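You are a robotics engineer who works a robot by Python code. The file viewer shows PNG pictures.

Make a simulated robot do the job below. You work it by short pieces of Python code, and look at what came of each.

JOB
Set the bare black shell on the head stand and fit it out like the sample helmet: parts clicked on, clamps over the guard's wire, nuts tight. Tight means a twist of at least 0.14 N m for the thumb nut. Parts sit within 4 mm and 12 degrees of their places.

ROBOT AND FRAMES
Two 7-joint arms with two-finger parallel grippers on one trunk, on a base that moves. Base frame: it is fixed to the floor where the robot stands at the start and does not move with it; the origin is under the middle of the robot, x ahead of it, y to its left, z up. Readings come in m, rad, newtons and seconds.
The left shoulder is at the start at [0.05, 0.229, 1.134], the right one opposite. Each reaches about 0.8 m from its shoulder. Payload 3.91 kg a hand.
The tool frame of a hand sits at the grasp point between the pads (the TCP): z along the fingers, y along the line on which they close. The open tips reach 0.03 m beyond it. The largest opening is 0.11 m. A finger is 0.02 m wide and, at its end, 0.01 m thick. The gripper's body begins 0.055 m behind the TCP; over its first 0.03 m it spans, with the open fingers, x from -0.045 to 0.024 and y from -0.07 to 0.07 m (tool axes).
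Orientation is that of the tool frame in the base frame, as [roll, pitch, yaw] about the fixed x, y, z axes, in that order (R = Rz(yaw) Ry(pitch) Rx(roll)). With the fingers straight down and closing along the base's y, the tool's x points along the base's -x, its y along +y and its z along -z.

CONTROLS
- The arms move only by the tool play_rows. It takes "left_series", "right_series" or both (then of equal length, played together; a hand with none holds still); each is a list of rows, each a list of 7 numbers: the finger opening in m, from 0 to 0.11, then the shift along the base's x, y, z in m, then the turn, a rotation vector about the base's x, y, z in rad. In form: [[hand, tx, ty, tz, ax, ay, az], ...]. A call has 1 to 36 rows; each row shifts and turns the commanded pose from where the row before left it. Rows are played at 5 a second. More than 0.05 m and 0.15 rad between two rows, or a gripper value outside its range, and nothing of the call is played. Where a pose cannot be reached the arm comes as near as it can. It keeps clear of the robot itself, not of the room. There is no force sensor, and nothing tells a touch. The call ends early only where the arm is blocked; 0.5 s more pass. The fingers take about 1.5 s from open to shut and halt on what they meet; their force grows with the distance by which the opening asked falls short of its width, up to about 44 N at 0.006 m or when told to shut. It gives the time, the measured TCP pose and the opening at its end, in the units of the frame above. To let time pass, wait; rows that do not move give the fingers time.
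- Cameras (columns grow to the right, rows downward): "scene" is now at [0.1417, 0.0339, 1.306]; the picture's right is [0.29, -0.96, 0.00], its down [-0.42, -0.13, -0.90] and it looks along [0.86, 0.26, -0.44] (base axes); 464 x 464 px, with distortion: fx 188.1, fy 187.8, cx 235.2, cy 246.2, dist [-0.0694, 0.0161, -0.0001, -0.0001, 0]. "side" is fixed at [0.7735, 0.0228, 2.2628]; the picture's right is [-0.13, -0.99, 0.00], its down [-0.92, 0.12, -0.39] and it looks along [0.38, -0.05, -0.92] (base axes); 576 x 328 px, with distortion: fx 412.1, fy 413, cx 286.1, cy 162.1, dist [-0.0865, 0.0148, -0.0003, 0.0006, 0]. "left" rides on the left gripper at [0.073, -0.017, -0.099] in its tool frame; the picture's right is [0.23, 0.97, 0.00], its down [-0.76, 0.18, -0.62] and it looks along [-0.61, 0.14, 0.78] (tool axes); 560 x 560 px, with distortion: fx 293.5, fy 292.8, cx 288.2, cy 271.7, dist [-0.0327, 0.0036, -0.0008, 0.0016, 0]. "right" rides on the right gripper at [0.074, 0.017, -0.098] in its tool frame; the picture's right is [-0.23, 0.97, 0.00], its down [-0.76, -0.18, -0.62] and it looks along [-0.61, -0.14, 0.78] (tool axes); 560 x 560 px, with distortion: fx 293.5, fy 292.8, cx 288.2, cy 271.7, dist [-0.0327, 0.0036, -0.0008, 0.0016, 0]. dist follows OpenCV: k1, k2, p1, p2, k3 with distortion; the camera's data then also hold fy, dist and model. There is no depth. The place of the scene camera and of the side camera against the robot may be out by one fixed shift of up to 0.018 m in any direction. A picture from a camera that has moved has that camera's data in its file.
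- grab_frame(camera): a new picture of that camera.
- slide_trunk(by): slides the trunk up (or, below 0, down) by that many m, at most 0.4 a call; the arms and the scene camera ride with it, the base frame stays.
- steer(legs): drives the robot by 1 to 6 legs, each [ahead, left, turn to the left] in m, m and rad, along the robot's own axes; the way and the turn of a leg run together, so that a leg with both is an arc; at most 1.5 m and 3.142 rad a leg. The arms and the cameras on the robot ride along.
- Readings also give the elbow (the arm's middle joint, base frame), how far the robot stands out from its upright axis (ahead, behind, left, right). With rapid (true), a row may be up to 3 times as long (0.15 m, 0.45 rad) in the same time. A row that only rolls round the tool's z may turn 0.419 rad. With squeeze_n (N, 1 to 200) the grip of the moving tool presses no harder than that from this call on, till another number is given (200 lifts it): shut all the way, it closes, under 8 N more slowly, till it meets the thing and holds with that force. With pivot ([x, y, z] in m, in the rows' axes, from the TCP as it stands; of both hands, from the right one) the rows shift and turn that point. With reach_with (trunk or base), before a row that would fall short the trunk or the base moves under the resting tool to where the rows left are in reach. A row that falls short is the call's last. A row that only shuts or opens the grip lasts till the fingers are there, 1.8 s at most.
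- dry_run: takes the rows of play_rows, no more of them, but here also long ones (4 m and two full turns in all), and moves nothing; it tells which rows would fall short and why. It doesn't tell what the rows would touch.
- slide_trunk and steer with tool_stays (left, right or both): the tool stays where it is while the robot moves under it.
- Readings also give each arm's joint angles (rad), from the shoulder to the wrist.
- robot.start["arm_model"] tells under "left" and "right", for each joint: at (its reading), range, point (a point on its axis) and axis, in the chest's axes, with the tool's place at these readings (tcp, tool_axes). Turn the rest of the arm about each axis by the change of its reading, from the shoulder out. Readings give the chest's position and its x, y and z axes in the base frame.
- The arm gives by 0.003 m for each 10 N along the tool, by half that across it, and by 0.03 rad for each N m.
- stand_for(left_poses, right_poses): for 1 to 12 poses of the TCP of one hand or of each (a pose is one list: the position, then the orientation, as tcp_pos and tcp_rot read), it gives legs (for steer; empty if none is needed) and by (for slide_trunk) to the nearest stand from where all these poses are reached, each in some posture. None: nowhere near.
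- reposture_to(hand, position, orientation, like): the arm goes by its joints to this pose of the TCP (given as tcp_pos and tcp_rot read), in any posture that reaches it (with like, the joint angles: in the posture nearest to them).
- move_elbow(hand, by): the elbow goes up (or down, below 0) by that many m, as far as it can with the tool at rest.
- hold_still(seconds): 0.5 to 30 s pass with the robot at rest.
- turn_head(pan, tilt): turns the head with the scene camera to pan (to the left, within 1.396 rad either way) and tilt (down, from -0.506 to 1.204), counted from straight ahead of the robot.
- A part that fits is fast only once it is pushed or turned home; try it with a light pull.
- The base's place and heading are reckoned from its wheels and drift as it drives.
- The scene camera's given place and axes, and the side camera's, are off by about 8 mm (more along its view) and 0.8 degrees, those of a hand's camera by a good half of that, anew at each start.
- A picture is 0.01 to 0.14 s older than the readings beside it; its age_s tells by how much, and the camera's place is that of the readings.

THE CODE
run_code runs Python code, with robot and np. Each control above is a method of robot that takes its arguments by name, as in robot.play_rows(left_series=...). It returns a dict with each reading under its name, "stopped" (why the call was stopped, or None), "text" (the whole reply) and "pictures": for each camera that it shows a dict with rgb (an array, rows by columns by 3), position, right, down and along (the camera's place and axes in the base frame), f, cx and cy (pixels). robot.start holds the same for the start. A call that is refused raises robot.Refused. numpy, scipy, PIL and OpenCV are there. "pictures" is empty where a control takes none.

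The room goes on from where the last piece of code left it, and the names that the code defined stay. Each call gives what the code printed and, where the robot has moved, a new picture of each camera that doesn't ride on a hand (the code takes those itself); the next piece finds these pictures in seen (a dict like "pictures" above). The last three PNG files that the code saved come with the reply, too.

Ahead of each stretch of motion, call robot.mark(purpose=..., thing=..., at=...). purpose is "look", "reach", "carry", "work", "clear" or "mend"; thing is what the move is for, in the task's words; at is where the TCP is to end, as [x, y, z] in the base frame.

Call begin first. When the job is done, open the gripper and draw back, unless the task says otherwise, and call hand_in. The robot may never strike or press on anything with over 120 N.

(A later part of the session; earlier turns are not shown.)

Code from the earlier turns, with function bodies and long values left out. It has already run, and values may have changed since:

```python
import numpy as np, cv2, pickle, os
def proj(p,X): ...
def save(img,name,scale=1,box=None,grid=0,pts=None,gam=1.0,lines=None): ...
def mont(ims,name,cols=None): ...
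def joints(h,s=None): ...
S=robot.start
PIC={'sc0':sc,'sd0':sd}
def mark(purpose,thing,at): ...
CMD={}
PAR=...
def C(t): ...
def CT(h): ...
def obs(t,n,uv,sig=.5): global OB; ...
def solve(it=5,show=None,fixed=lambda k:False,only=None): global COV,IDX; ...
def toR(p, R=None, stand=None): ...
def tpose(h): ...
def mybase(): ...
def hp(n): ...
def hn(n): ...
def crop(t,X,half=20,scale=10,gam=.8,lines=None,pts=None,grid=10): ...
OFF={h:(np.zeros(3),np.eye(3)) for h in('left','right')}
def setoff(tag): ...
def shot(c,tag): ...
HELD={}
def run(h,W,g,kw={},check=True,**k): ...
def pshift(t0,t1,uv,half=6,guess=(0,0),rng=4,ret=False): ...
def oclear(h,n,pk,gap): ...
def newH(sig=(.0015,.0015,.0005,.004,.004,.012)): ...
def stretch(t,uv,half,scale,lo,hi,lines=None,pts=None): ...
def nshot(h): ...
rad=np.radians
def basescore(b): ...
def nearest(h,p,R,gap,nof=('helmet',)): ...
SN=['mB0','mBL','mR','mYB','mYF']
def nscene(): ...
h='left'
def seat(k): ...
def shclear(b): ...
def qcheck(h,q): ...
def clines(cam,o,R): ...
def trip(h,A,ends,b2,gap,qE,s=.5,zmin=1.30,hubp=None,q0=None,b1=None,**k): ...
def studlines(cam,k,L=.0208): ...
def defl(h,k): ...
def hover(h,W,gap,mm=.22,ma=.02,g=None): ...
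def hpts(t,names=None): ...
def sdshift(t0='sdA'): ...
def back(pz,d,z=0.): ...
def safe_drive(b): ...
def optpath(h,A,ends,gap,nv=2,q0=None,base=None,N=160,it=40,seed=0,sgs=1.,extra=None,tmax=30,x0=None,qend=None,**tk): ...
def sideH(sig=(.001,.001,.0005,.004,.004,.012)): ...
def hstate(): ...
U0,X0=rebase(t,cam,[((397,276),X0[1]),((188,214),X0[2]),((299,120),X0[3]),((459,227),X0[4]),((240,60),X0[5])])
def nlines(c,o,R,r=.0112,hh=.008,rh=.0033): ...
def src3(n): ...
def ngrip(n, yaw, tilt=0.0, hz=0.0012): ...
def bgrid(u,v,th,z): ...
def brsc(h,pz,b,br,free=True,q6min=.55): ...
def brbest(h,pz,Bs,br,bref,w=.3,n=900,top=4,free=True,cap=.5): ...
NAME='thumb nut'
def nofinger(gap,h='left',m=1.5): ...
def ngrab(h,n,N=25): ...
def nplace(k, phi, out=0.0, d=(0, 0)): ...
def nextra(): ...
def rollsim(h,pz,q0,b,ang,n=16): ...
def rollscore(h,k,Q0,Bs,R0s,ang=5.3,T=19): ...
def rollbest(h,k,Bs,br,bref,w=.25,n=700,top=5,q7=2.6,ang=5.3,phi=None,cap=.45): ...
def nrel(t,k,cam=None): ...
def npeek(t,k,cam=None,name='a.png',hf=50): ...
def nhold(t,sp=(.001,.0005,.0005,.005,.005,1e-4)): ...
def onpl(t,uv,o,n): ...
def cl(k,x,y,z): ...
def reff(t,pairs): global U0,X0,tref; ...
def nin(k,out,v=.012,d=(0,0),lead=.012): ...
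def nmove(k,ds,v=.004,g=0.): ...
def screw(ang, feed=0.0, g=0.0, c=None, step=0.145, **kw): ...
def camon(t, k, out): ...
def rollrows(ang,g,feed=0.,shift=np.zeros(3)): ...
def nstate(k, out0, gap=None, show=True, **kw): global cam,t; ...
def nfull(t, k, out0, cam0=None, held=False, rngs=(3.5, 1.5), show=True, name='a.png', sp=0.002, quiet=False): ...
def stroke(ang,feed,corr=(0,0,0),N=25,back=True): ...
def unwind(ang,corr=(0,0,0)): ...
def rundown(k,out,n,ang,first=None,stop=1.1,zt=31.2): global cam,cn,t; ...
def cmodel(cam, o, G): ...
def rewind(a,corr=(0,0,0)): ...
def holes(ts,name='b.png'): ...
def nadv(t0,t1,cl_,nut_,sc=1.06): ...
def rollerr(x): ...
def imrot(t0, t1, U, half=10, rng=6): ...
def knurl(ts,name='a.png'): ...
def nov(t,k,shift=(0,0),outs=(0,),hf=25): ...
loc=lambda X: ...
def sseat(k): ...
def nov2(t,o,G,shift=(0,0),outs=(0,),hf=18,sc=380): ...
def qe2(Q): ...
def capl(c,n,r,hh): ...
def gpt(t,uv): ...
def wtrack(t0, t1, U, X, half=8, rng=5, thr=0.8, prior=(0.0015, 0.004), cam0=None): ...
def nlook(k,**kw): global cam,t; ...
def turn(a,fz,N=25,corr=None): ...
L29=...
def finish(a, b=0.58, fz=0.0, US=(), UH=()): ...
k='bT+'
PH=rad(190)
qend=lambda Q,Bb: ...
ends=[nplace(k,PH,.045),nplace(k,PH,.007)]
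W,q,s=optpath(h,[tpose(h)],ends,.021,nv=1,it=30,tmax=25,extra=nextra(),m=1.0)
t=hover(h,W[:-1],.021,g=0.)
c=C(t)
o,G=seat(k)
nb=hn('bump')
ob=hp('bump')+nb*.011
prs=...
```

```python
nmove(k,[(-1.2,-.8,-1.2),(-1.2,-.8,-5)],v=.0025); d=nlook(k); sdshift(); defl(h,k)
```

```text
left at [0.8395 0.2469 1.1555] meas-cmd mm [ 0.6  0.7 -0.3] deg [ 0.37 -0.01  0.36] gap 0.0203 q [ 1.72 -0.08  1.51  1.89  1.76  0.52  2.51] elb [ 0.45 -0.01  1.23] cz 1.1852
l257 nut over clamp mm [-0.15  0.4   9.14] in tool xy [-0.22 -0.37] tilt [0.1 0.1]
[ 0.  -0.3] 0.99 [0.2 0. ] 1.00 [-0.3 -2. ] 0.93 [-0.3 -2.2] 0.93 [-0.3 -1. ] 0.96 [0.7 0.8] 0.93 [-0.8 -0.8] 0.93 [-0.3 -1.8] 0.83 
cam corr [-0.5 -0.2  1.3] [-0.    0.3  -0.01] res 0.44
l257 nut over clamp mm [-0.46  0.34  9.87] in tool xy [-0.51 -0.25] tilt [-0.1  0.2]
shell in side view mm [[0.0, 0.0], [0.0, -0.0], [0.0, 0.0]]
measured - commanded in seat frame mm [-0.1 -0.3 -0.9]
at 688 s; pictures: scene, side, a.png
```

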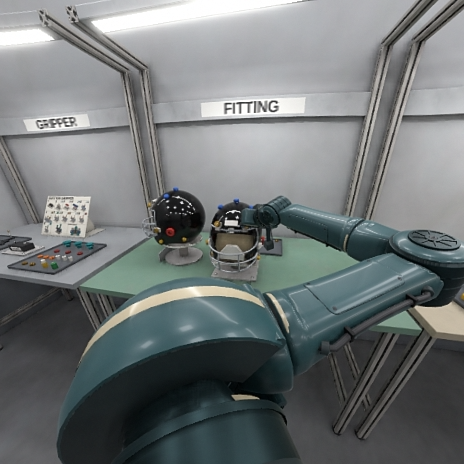

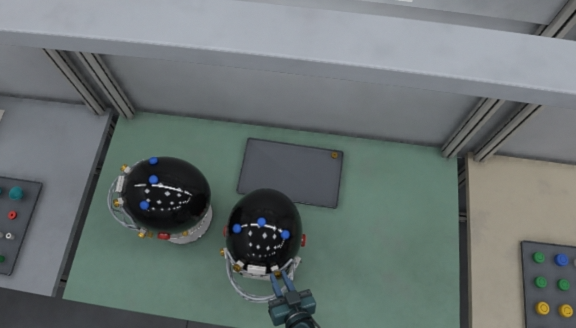

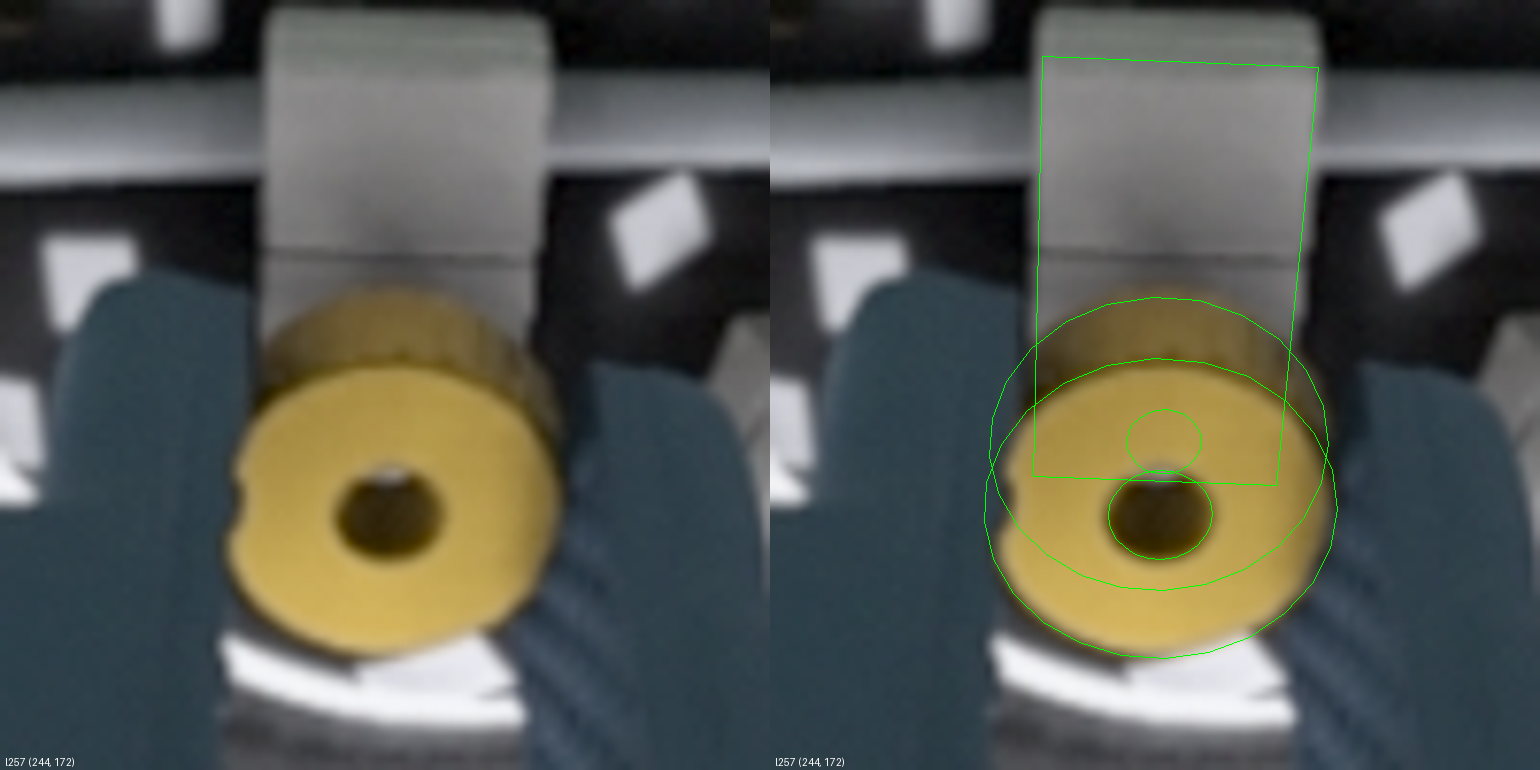

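```python
t_a=t; nmove(k,[(.2,-.3,-.8),(.2,-.3,-4.8)],v=.0025); d=nlook(k); sdshift(); defl(h,k)
print('clamp',[pshift(t_a,t,u,7,(0,2),5).round(2).tolist() for u in[(279,205),(313,205),(279,178)]],'nut',pshift(t_a,t,(294,222),8).round(2))
mont([stretch(x,(294.5,238),12,16,0,140) for x in('l203',t_a,t)],'b.png')
```

```text
left at [0.8408 0.2469 1.1538] meas-cmd mm [-1.7 -1.6  0.4] deg [ 0.23 -0.18 -0.06] gap 0.0203 q [ 1.73 -0.07  1.53  1.88  1.77  0.51  2.49] elb [ 0.45 -0.01  1.24] cz 1.1885
l258 nut over clamp mm [-0.24  0.39  7.08] in tool xy [-0.3  -0.34] tilt [ 0.2 -0.1]
[-1.8  1.2] 0.99 [-2.   0.5] 0.99 [-1.2 -0.7] 0.92 [-0.8 -0.8] 0.93 [-0.3  0.7] 0.98 [1. 2.] 0.90 [-1.2  0.7] 0.92 [ 0.5 -2.8] 0.75 
cam corr [1.1 0.9 0.9] [-0.13  0.48  0.13] res 0.49
l258 nut over clamp mm [-0.59 -0.1   5.61] in tool xy [-0.56  0.21] tilt [-0.3  0. ]
shell in side view mm [[0.0, -0.1], [0.0, -0.1], [-0.0, -0.0]]
measured - commanded in seat frame mm [0.6 0.6 2.1]
clamp [[-1.42, 0.02], [0.04, 0.09], [-1.03, 2.67]] nut [-0.13 -0.11]
at 689 s; pictures: scene, side, a.png, b.png
```

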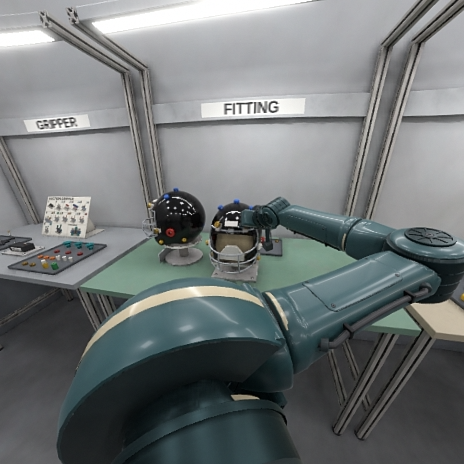

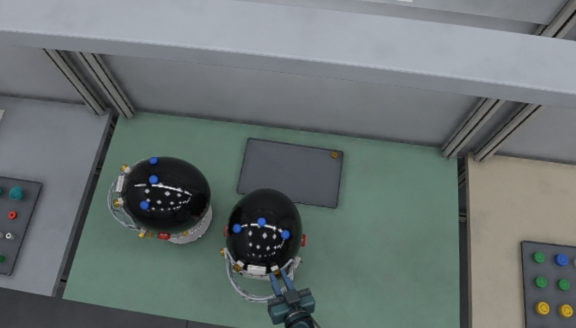

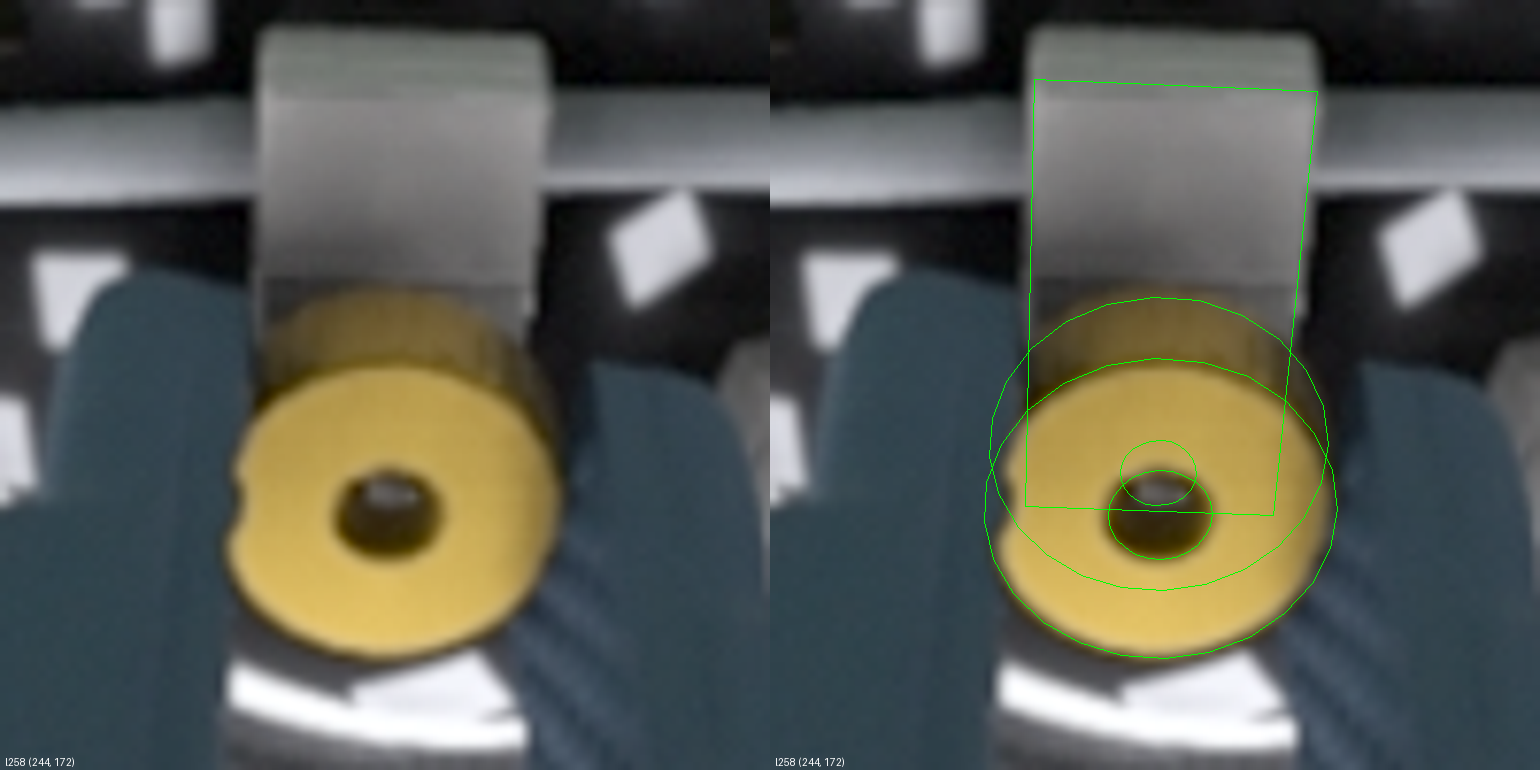

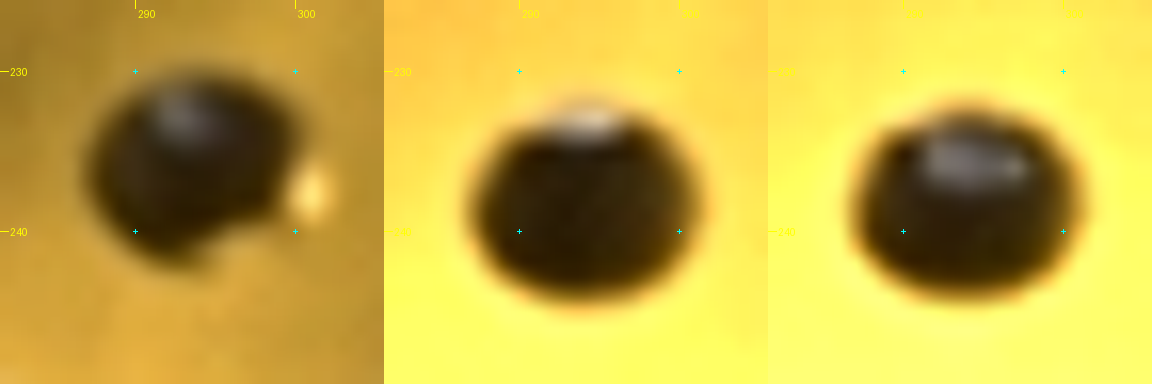

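```python
print(S["left joints allow a turn about the tool's z of"]); rollsim(h,tpose(h),joints(h),mybase(),5.65)
mark('work',NAME,CMD[h][0]); screw(5.65,0.,step=.24); te=nshot(h); sdshift(); defl(h,k); print(S["left joints allow a turn about the tool's z of"])
mont([save(PIC[te],None,1.4,gam=.7),crop(te,(294.5,228),45,8.7,.7,grid=0)],'a.png')
```

```text
[6.283, -1.92]
roll m 2.34 arm 5.52 self 4.44 body 10.00 fing 4.53 err 1.50 el 4.09 rows 42 q [ 0.86  0.3   0.86  1.89  2.22  1.41 -2.69] dq [-0.87  0.37 -0.67  0.    0.45  0.9  -5.18]
left at [0.842  0.2477 1.1538] meas-cmd mm [-0.4 -0.8  0.4] deg [ 0.12 -0.17 -0.03] gap 0.0201 q [ 0.87  0.3   0.86  1.88  2.21  1.41 -2.7 ] elb [0.52 0.1  1.01] cz 1.1845
shell in side view mm [[-0.3, -0.4], [-0.1, -0.3], [-0.0, -0.4]]
measured - commanded in seat frame mm [-0.   0.5  0.9]
[0.873, -6.283]
at 694 s; pictures: scene, side, a.png
```

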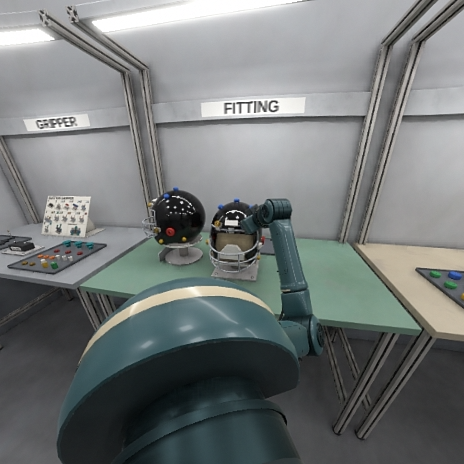

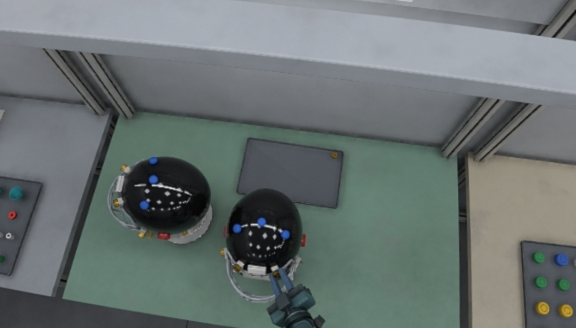

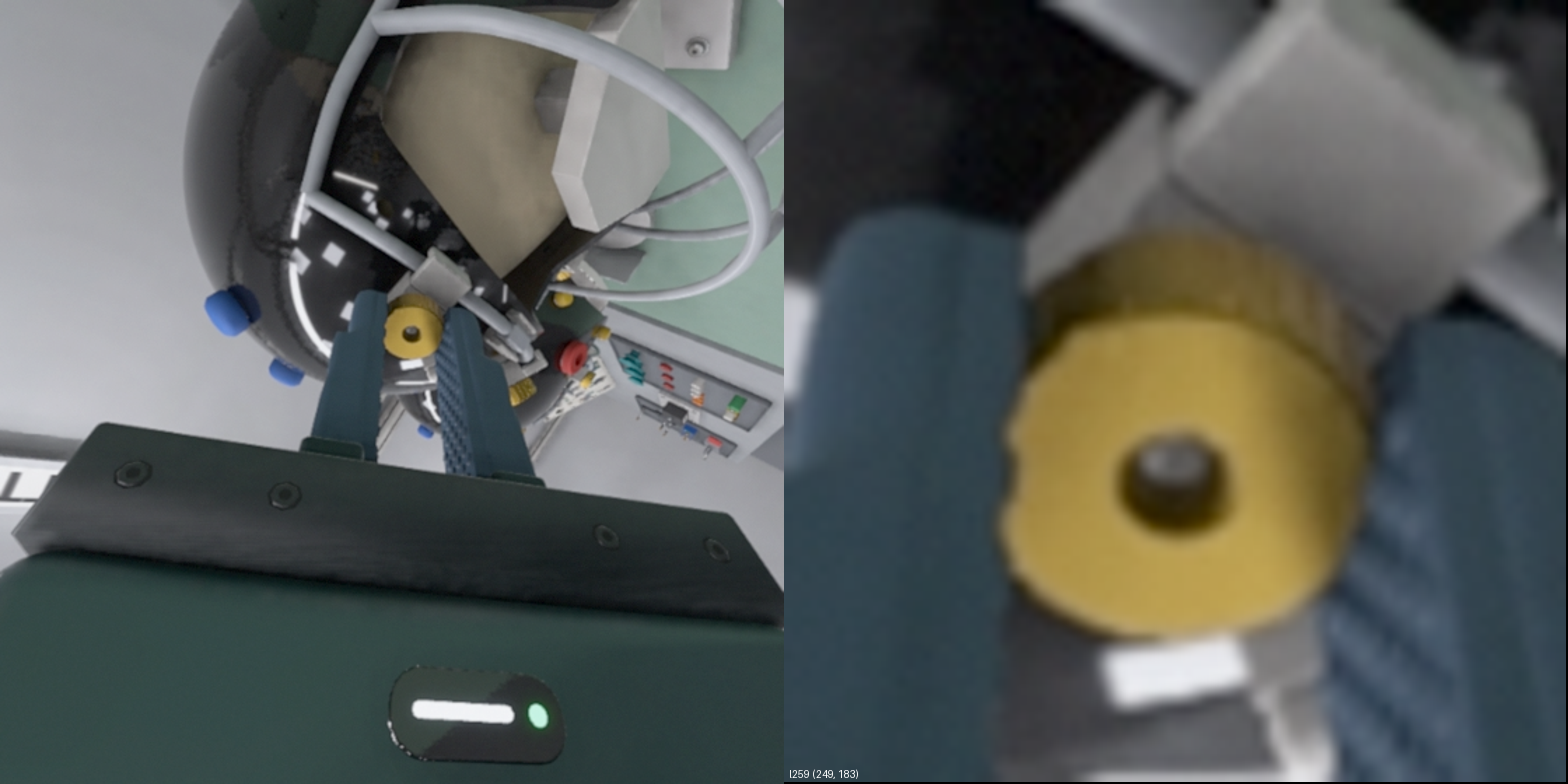

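```python
t=rewind(5.95); sdshift(); out,cn,cam=nfull(t,k,5)
```

```text
l260 start q [ 1.77 -0.06  1.56  1.88  1.74  0.48  2.8 ]
shell in side view mm [[-0.2, -0.4], [-0.1, -0.3], [-0.1, -0.5]]
l260 n 14+48 cam shift [ 0.1  0.4 -0.4] clamp turn -0.8 nut over clamp 5.44 +-0.62 axis point in tool [-0.64 -0.26 29.59]
at 698 s; pictures: scene, side, a.png
```

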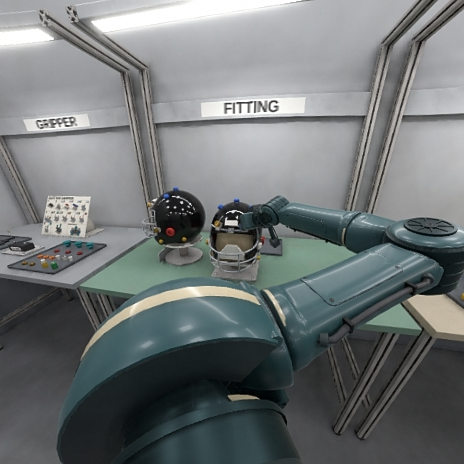

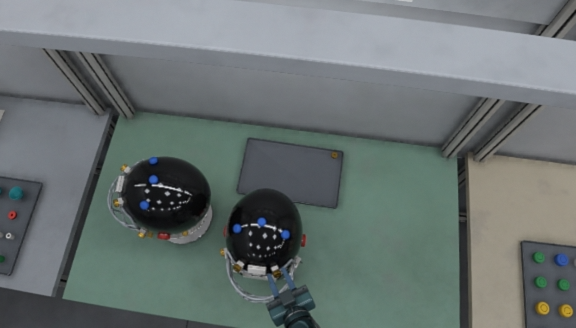

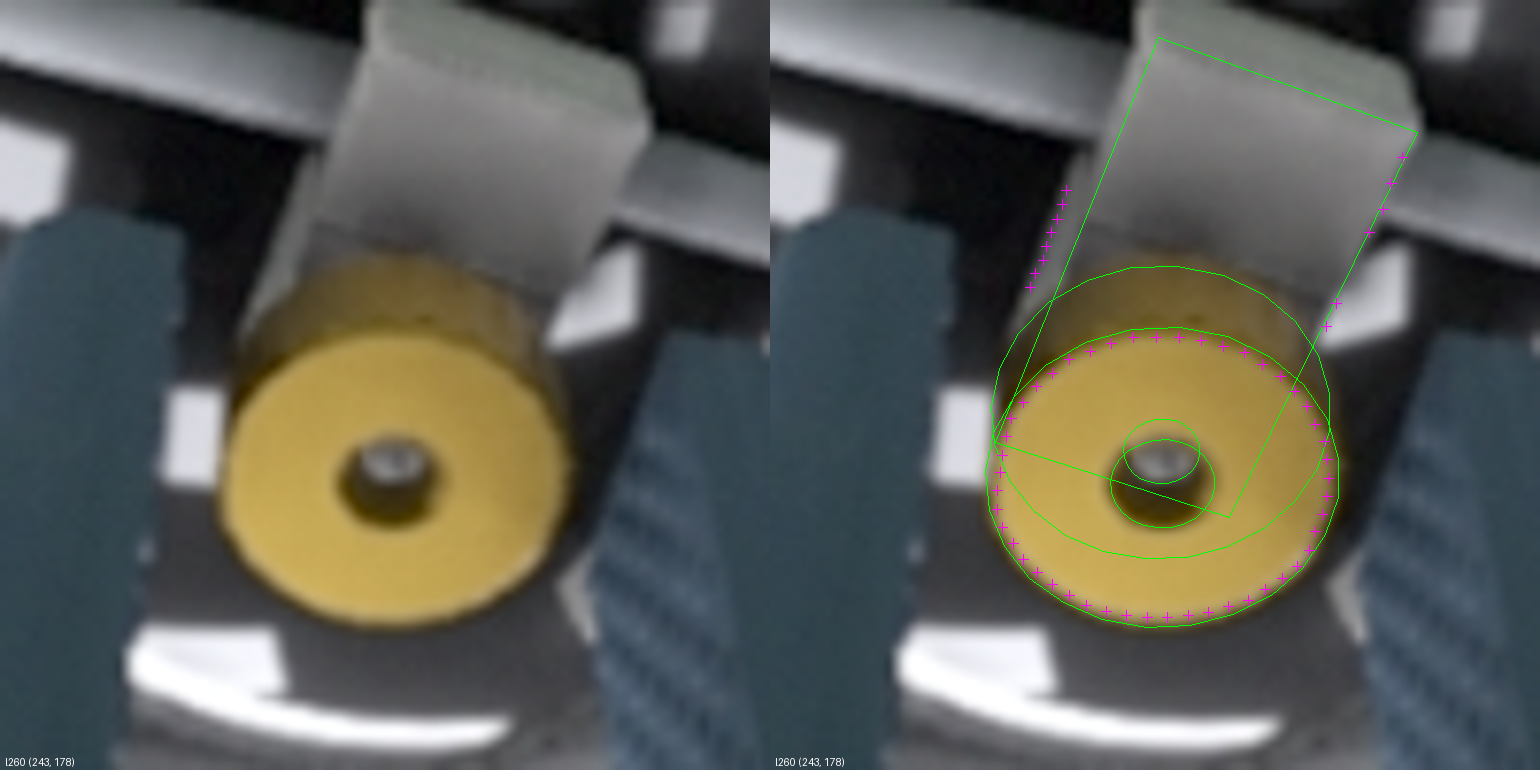

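```python
ts=[t]; es=[te]; CLP=[(292,181),(326,191),(285,196)]; NTP=[(294,256),(280,252),(309,253)]
for i in range(3):
    te=turn(5.95,.25); t=rewind(5.95); nadv(ts[-1],t,CLP,NTP); ts.append(t); es.append(te)
out,cn,cam=nfull(t,k,3,show=False); holes(ts); save(PIC[t],'a.png',1.6,gam=.7,grid=40)
```

```text
l261 end q [ 0.89  0.29  0.87  1.88  2.2   1.39 -2.71] gap 0.0211 roll lag 0.01
shell in side view mm [[-1.1, -2.0], [-0.8, -1.9], [-0.3, -1.8]]
l262 start q [ 1.78 -0.06  1.57  1.87  1.75  0.47  2.78]
l260 l262 clamp [2.03 0.02] nut [1.79 0.08] advance -0.06 mm
l263 end q [ 0.89  0.28  0.87  1.88  2.2   1.39 -2.71] gap 0.0202 roll lag 0.01
shell in side view mm [[-1.8, -2.3], [-1.9, -2.5], [-2.0, -2.0]]
l264 start q [ 1.77 -0.06  1.57  1.88  1.76  0.47  2.78]
l262 l264 clamp [-1.75 -2.22] nut [-1.66 -2.62] advance 0.38 mm
l265 end q [ 0.9   0.28  0.88  1.88  2.2   1.38 -2.72] gap 0.021 roll lag 0.16
shell in side view mm [[-2.2, -2.5], [-2.2, -2.9], [-2.5, -2.4]]
l266 start q [ 1.78 -0.06  1.58  1.88  1.77  0.46  2.76]
l264 l266 clamp [-1.12  1.22] nut [-0.9   0.49] advance 0.69 mm
l266 n 14+48 cam shift [-0.8  1.3  1.1] clamp turn -1.6 nut over clamp 4.17 +-0.70 axis point in tool [ 0.43 -0.92 29.96]
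at 724 s; pictures: scene, side, b.png, a.png
```

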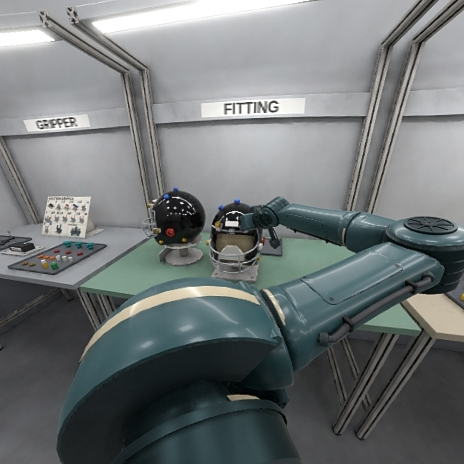

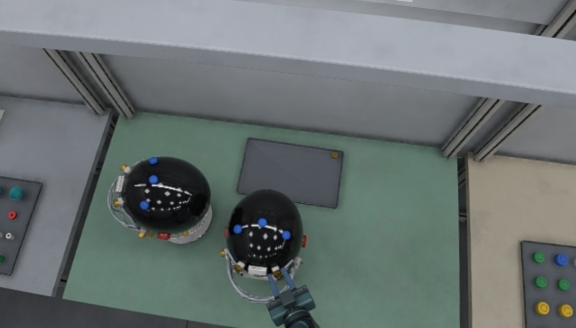

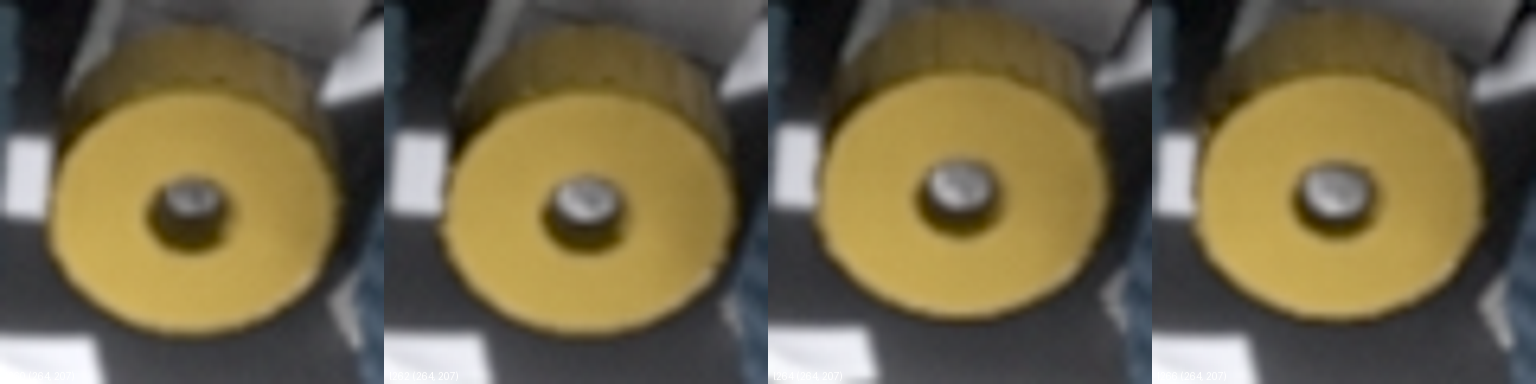

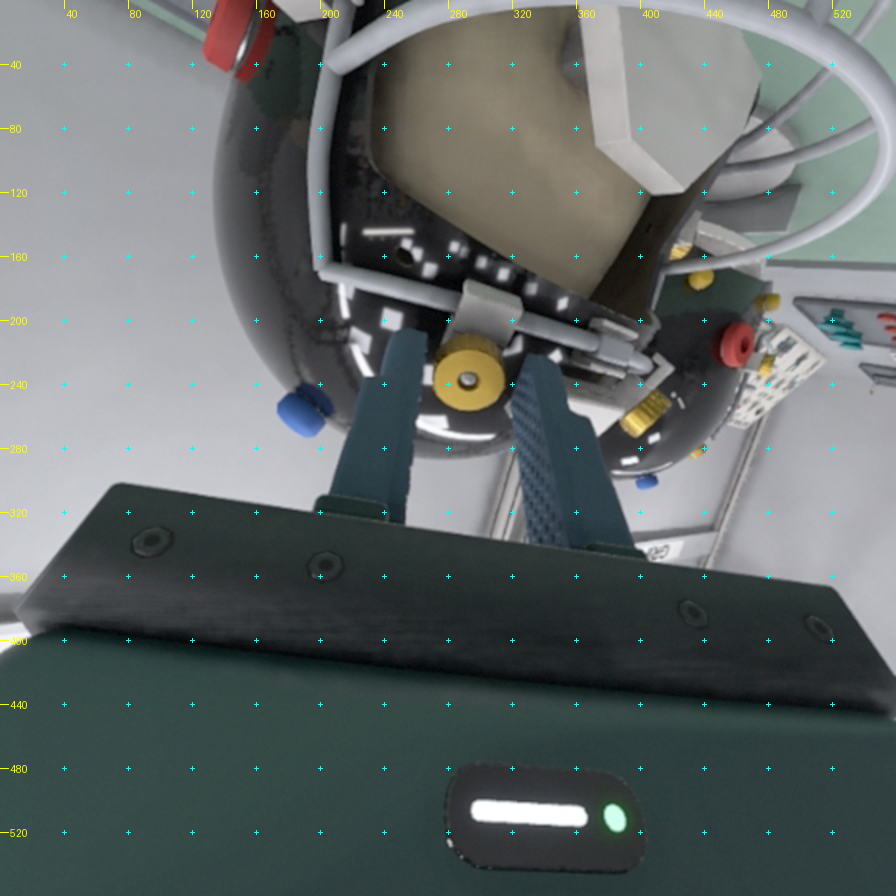

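```python
t0,tf,to=finish(2.9,.5)
mont([save(PIC[x],None,.92,gam=.7,grid=80) for x in(t0,tf,to)],'a.png'); holes([t0,tf,to])
```

```text
left at [0.8424 0.2477 1.1535] meas-cmd mm [-0.6 -1.1  0.4] deg [ 0.11 -0.26  0.12] gap 0.0203 q [ 1.32  0.03  1.19  1.88  1.94  0.93 -0.42] elb [0.47 0.   1.11] cz 1.184
shell in side view mm [[-1.0, -2.2], [-0.8, -2.1], [-0.2, -2.0]]
shell in side view mm [[-1.0, -2.3], [-0.7, -2.3], [-0.2, -2.0]]
roll lag shut [ 0.14  0.26 -0.09] open [0.11 0.18 0.03]
at 729 s; pictures: scene, side, a.png, b.png
```

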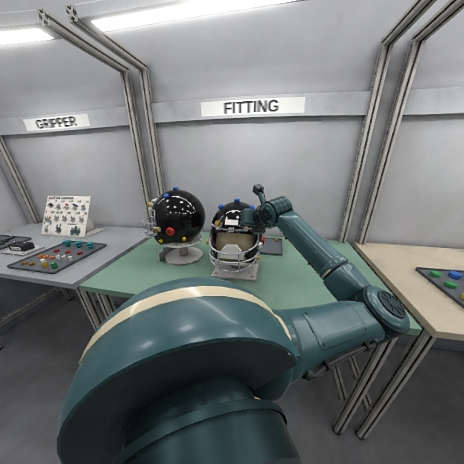

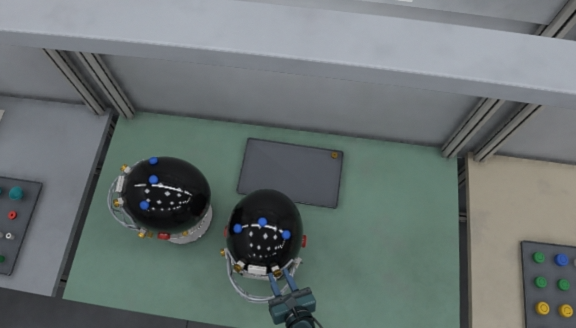

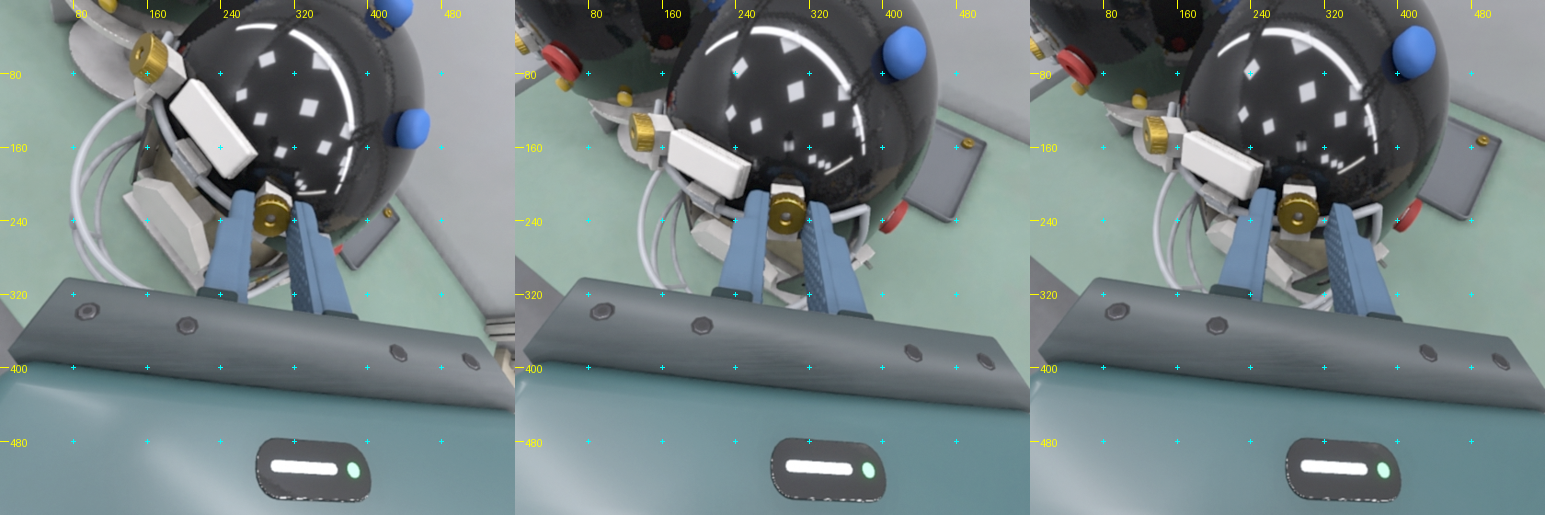

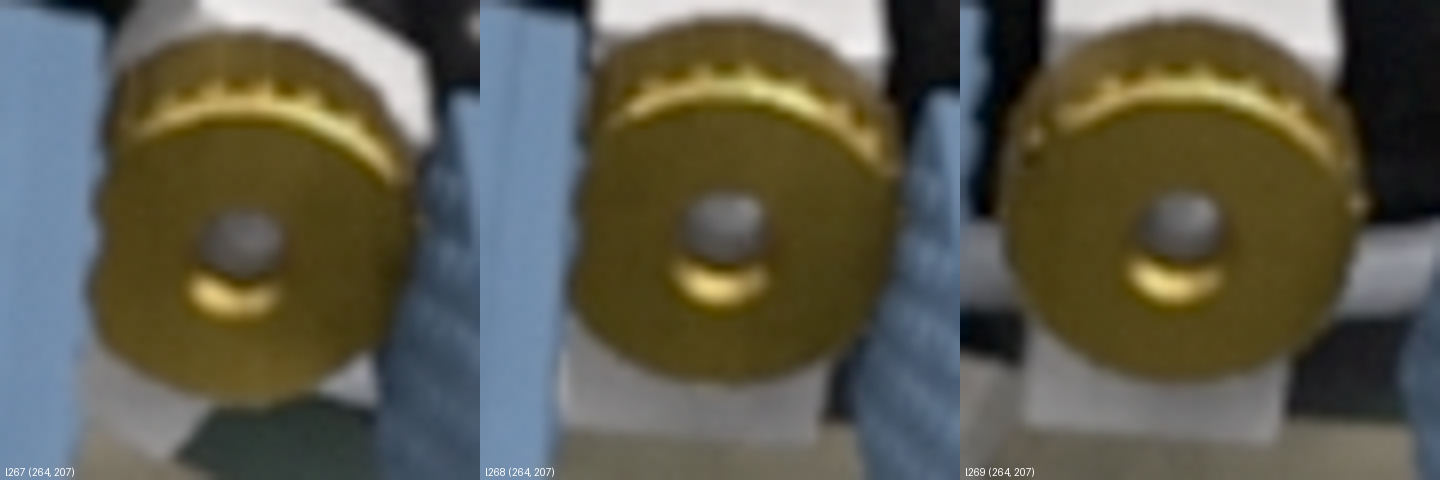

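```python
US=[(492,155),(510,152),(470,238),(120,107),(55,90),(50,65),(15,50),(85,125)]; UH=[(420,55),(137,140),(205,145),(250,185),(380,225),(412,240),(140,250)]
print('fixed',imrot(tf,to,US,half=8).round(2)); print('shell',imrot(tf,to,UH,half=8).round(2))
print(pshift(tf,to,(294,252),6).round(2),pshift(tf,to,(294,200),6).round(2))
knurl([t0,tf,to])
```

```text
[-0.2 -2.8] [ 0.1 -3. ] [ 0.2 -2.3] [-0.2  3.2] [0.2 3.9] [-0.9  4.2] [0.4 5.6] [0.4 3.4] 
fixed [-0.27  0.12  0.74]
[-6.  -0.8] [-1.8  3. ] [5. 6.] [-3.1  1.2] [-2.6 -1.1] [-1.  -1.7] [0.4 0.7] 
shell [-0.47  0.26  0.68]
[-3.56  0.02] [-3.9   0.12]
at 729 s; pictures: a.png
```

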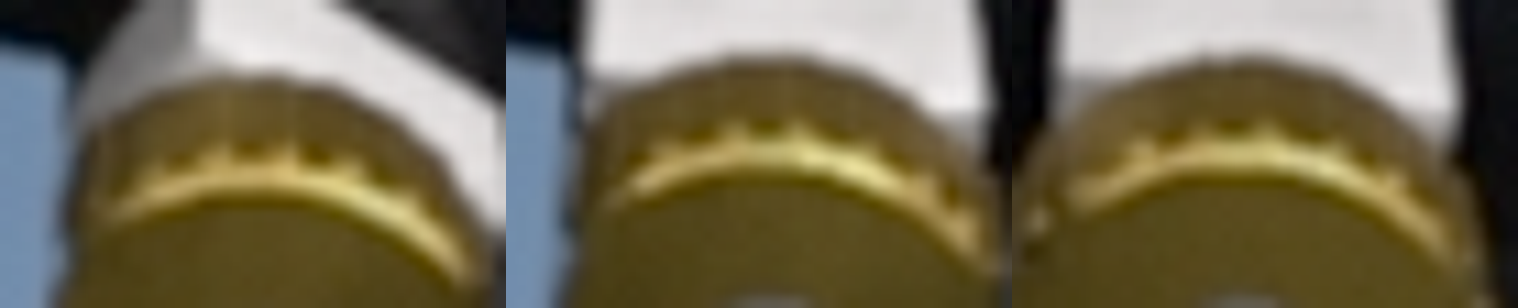

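```python
open('lib29.py','w').write(L29); OFF[h]=(np.zeros(3),np.eye(3)); n='N1'
Bs=bgrid([.50,.515,.525,.535],np.arange(-.05,.35,.04),[-1.25,-1.35,-1.45,-1.52,-1.57,-1.63],[1.08,1.11,1.14,1.184]); bs_=basescore(Bs); Bs=Bs[(bs_>.7)&(shclear(Bs)>.025)]; print(len(Bs))
for tl in(0,3,6):
    pz=ngrip(n,rad(180),rad(tl)); print(tl,pz[1][:,2].round(2),nearest(h,*pz,.030,nof=('table',)),'%.1f'%(oclear(h,n,pz,.030)*1e3))
    brbest(h,pz,Bs,1,np.array([.3,.1,-1.4,1.184]),n=900,top=3,cap=.6,w=.1,free=False)
for yw in(170,175,180,185,190): print(yw,'%.1f'%(oclear(h,n,ngrip(n,rad(yw)),.030)*1e3),end='; ')
```

```text
457
0 [ 0.  0. -1.] {'wall': (39.7, [0, 0, -190])} 6.1
3 [ 0.05 -0.   -1.  ] {} 6.1
  br1 0.35 [1.55 1.33 1.6  0.73 1.6  1.52 2.65] b [ 0.54  0.11 -1.57  1.11]
  br1 0.35 [1.75 1.33 1.38 0.72 1.58 1.57 2.65] b [ 0.54  0.11 -1.57  1.08]
  br1 0.30 [1.55 1.25 1.59 0.77 1.6  1.52 2.7 ] b [ 0.54  0.15 -1.57  1.11]
6 [ 0.1  -0.   -0.99] {} 6.1
  br1 0.45 [1.54 1.39 1.75 0.77 1.53 1.38 2.55] b [ 0.54  0.07 -1.57  1.14]
  br1 0.45 [1.8  1.38 1.47 0.78 1.51 1.43 2.55] b [ 0.54  0.07 -1.57  1.11]
  br1 0.45 [1.79 1.38 1.34 0.78 1.61 1.53 2.55] b [ 0.54  0.07 -1.57  1.08]
170 3.8; 175 5.8; 180 6.1; 185 4.6; 190 2.5;
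at 729 s; pictures: none, as the robot has not moved
```

```python
for tl in(0,2,4):
    for b in[(.528,.11,-1.57,1.11),(.528,.11,-1.57,1.14),(.522,.10,-1.52,1.14),(.528,.11,-1.57,1.184)]:
        pz=ngrip(n,rad(178),rad(tl)); s_,q_=brsc(h,pz,np.array(b),1,False); print(tl,b,'%.2f'%s_,None if q_ is None else q_.round(2),'base %.2f'%basescore(np.array([b]))[0],'sh %.3f'%shclear(np.array(b))[0])
k='bS+'
Bs=bgrid(np.arange(.2,.54,.04),np.arange(-.2,.4,.05),[-1.1,-1.3,-1.45,-1.57,-1.7],[1.14]); Bs=Bs[(basescore(Bs)>.8)&(shclear(Bs)>.025)]; print(len(Bs))
for br in(1,0): opts=rollbest(h,k,Bs,br,np.array([.528,.11,-1.57,1.14]),n=1500,top=5,q7=2.75,ang=5.7,cap=.38)
```

```text
0 (0.528, 0.11, -1.57, 1.11) 0.25 [1.52 1.46 1.63 0.47 1.57 1.56 2.75] base 1.26 sh 0.080
0 (0.528, 0.11, -1.57, 1.14) 0.24 [1.09 1.45 2.06 0.45 1.58 1.52 2.76] base 1.26 sh 0.080
0 (0.522, 0.1, -1.52, 1.14) 0.20 [1.13 1.44 2.02 0.37 1.58 1.52 2.8 ] base 1.28 sh 0.080
0 (0.528, 0.11, -1.57, 1.184) -1.00 [ 1.2   1.7  -2.78  0.35 -0.    1.26  2.99] base 1.26 sh 0.080
2 (0.528, 0.11, -1.57, 1.11) 0.32 [1.54 1.4  1.61 0.59 1.59 1.53 2.68] base 1.26 sh 0.080
2 (0.528, 0.11, -1.57, 1.14) 0.31 [1.25 1.4  1.9  0.58 1.6  1.49 2.69] base 1.26 sh 0.080
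2 (0.522, 0.1, -1.52, 1.14) 0.28 [1.29 1.37 1.86 0.52 1.6  1.48 2.72] base 1.28 sh 0.080
2 (0.528, 0.11, -1.57, 1.184) 0.27 [1.31 1.45 2.24 0.52 1.24 1.31 2.73] base 1.26 sh 0.080
4 (0.528, 0.11, -1.57, 1.11) 0.37 [1.54 1.35 1.6  0.69 1.61 1.5  2.63] base 1.26 sh 0.080
4 (0.528, 0.11, -1.57, 1.14) 0.37 [1.32 1.35 1.83 0.68 1.62 1.46 2.63] base 1.26 sh 0.080
4 (0.522, 0.1, -1.52, 1.14) 0.34 [1.35 1.32 1.8  0.63 1.62 1.45 2.66] base 1.28 sh 0.080
4 (0.528, 0.11, -1.57, 1.184) 0.35 [1.13 1.37 2.17 0.63 1.52 1.34 2.66] base 1.26 sh 0.080
528
  br1 0.38 b [ 0.32  0.1  -1.57  1.14] phi 285 [ 2.11  0.62  1.98  2.13 -1.41  0.86  2.75] -> [ 2.34  0.7   1.95  2.13 -1.53  1.06 -2.93]
  br1 0.38 b [ 0.32  0.1  -1.57  1.14] phi 286 [ 2.24  0.67  1.96  2.13 -1.48  0.97  2.75] -> [ 2.37  0.71  1.94  2.13 -1.55  1.09 -2.94]
  br1 0.38 b [ 0.32  0.1  -1.57  1.14] phi 286 [ 2.38  0.71  1.94  2.13 -1.55  1.09  2.75] -> [ 2.41  0.72  1.94  2.13 -1.56  1.12 -2.95]
  br1 0.38 b [ 0.32  0.1  -1.57  1.14] phi 286 [ 2.52  0.75  1.92  2.13 -1.61  1.2   2.75] -> [ 2.46  0.73  1.93  2.13 -1.58  1.15 -2.95]
  br1 0.38 b [ 0.32  0.1  -1.57  1.14] phi 267 [ 1.63  0.45  1.96  2.13 -0.92  0.43  2.75] -> [ 2.26  0.67  1.96  2.13 -1.5   0.99 -2.63]
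  br0 0.38 b [ 0.32  0.1  -1.57  1.14] phi 106 [ 2.38  0.71  1.94  2.13  1.59 -1.09  2.75] -> [ 2.41  0.72  1.94  2.13  1.58 -1.12 -2.95]
  br0 0.38 b [ 0.32  0.1  -1.57  1.14] phi 106 [ 2.24  0.67  1.96  2.13  1.66 -0.97  2.75] -> [ 2.37  0.71  1.94  2.13  1.59 -1.09 -2.94]
  br0 0.38 b [ 0.32  0.1  -1.57  1.14] phi 105 [ 2.11  0.62  1.98  2.13  1.73 -0.86  2.75] -> [ 2.34  0.7   1.95  2.13  1.61 -1.06 -2.93]
  br0 0.38 b [ 0.32  0.1  -1.57  1.14] phi 103 [ 1.98  0.58  1.98  2.13  1.81 -0.74  2.75] -> [ 2.32  0.69  1.95  2.13  1.62 -1.04 -2.89]
  br0 0.38 b [ 0.32  0.1  -1.57  1.14] phi 100 [ 1.86  0.53  1.98  2.13  1.91 -0.63  2.75] -> [ 2.3   0.69  1.96  2.13  1.63 -1.02 -2.84]
at 729 s; pictures: none, as the robot has not moved
```

```python
sideH(); hstate()
YAW=rad(178); TL=rad(3.5); pk=ngrip(n,YAW,TL); hv=(pk[0]+[-.006,0,.045],pk[1])
A=[tpose(h),back(tpose(h),.03)]; res=[]
for zc,s_,sd in[(1.14,.5,0),(1.184,.5,1)]:
    b2=np.array([.528,.11,-1.57,zc]); sc_,qE=brsc(h,hv,b2,1,False); print(sc_,qE)
    r=trip(h,A,[hv,pk],b2,.030,qE,s=s_,seed=sd,zmin=1.2,it=60,tmax=65,m=1.0,arm=1.3,el=.9,wd=.1,qend=lambda Q,Bb:(basescore(Bb)-.2)); res.append(r); print(r['s'],r['q'].round(2),r['qe'].round(2))
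```

```text
v0 [ 0.9 -1.3] 0.99 vS+ [ 0.8 -1.6] 0.98 vS- [ 1.9 -1.3] 0.98 -> [ 1.2 -1.5] yaw -0.5
H [0.9955 0.3257 1.0747] [0.   0.   0.56] base [ 0.1087  0.183  -1.0717  1.184 ]
0.39351202313264366 [1.6478 1.3311 1.489  0.7361 1.5947 1.5364 2.6085]
cem 60 its best 0.797
m 1.46 arm 5.52 self 4.45 body 4.07 fing 2.38 err 1.48 el 1.86 rows 12 q [1.86 0.57 0.83 0.99 1.15 1.57 1.38]
m 1.00 arm 2.12 self 7.13 body 2.24 fing 3.23 err 1.49 el 0.90 rows 13 q [1.68 1.3  1.75 0.61 1.34 1.38 2.7 ]
[1. 1. 1. 1. 1. 1.] b2 [ 0.52   0.105 -1.491  1.14 ] drive 0.52 hub [0.858 0.366 1.306] -> [ 1.279 -0.033  1.262]
1.0 [1.86 0.57 0.83 0.99 1.15 1.57 1.38] [1.68 1.3  1.75 0.61 1.34 1.38 2.7 ]
0.3916485633416986 [1.3499 1.33   1.8051 0.7273 1.622  1.4661 2.6103]
cem 60 its best 0.792
m 1.57 arm 5.52 self 4.45 body 3.99 fing 2.17 err 1.48 el 1.92 rows 13 q [1.89 0.61 0.84 1.02 1.19 1.54 1.35]
m 1.00 arm 2.13 self 7.20 body 2.65 fing 3.62 err 1.46 el 0.90 rows 13 q [1.58 1.39 2.03 0.61 1.21 1.26 2.7 ]
[1. 1. 1. 1. 1. 1.] b2 [ 0.526  0.113 -1.548  1.184] drive 0.54 hub [0.856 0.397 1.302] -> [ 1.288 -0.038  1.302]
1.0 [1.89 0.61 0.84 1.02 1.19 1.54 1.35] [1.58 1.39 2.03 0.61 1.21 1.26 2.7 ]
at 729 s; pictures: none, as the robot has not moved
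```

```python
r=res[1]; shot('side','sdA'); mark('clear',NAME,toR(r['W1'][-1][0]))
run(h,r['W1'],.030); qcheck(h,r['q']); t=nshot(h); sdshift(); tcl=t; c=C(t); print(t,[proj(c,cl(x,0,0,12)).round() for x in('bT+','bT-','bS-')])
mont([save(PIC[t],None,1.35,gam=.7,pts=hpts(t))],'a.png')
```

```text
left at [0.8447 0.3872 1.3029] meas-cmd mm [-2.5 -0.7  0.7] deg [0.02 0.3  0.33] gap 0.0303 q [1.88 0.62 0.82 1.01 1.2  1.55 1.35] elb [0.59 0.14 1.27] cz 1.184
q diff [-0.01  0.01 -0.02 -0.    0.02  0.02 -0.  ] margin 0.45
shell in side view mm [[-0.0, 0.1], [0.0, -0.1], [0.1, 0.1]]
l270 [array([138., 372.]), array([196., 271.]), array([227., 235.])]
at 732 s; pictures: scene, side, a.png
```

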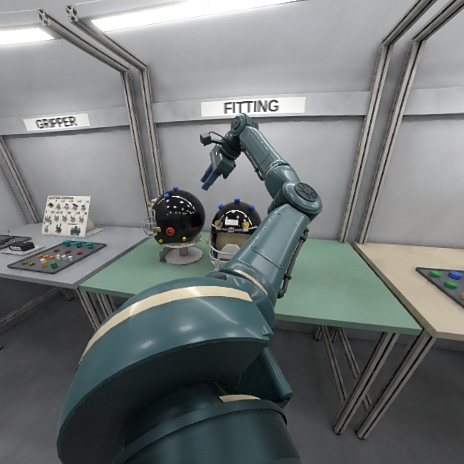

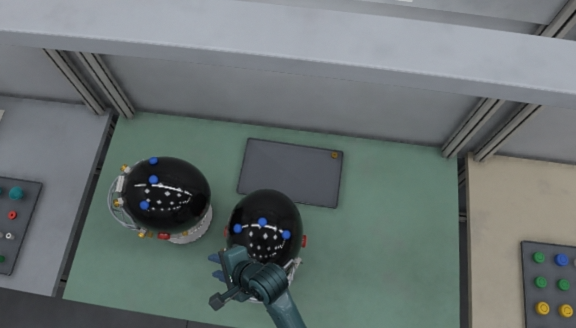

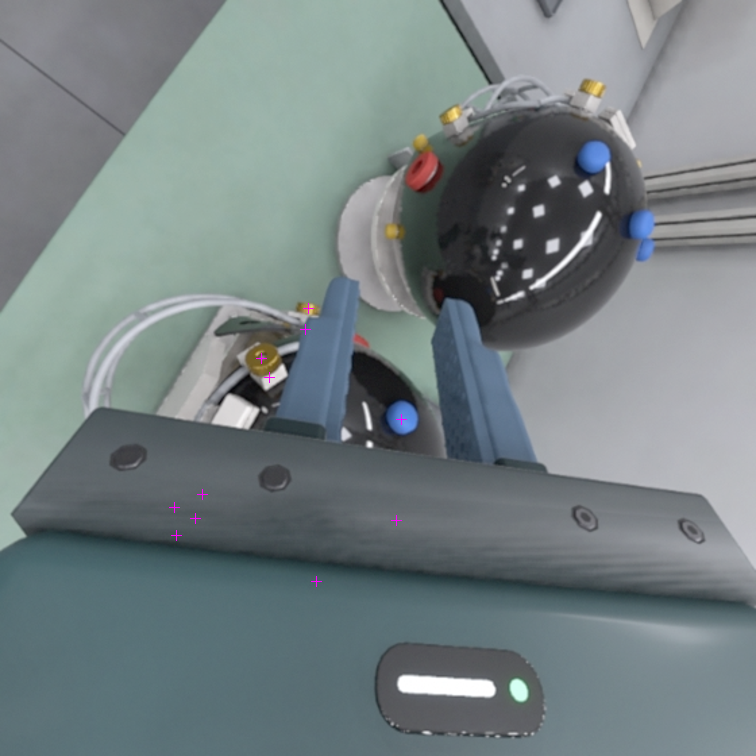

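```python
mont(nov2(t,*seat('bS-'),outs=(1.5,),hf=16,sc=500),'b.png')
mark('reach',NAME,toR(pk[0])); print(r['b2'])
t=safe_drive(r['b2']); c=C(t); print(proj(c,PAR['p','N1']).round()); ts_=nscene()
mont([save(PIC[t],None,1.4,gam=.8,pts=[proj(c,PAR['p','N1'])],grid=40),save(PIC[ts_],None,1.7,gam=.8,pts=[proj(C(ts_),PAR['p',n_]) for n_ in SN])],'a.png')
```

```text
[ 0.5264  0.1135 -1.5479  1.184 ]
drive clearance 0.063
legs [[ 0.177  0.389 -0.461]] base [ 0.528   0.1126 -1.5335  1.1839] stand 30 t 736.2
l271
[187. 128.]
at 736 s; pictures: scene, side, b.png, a.png
```

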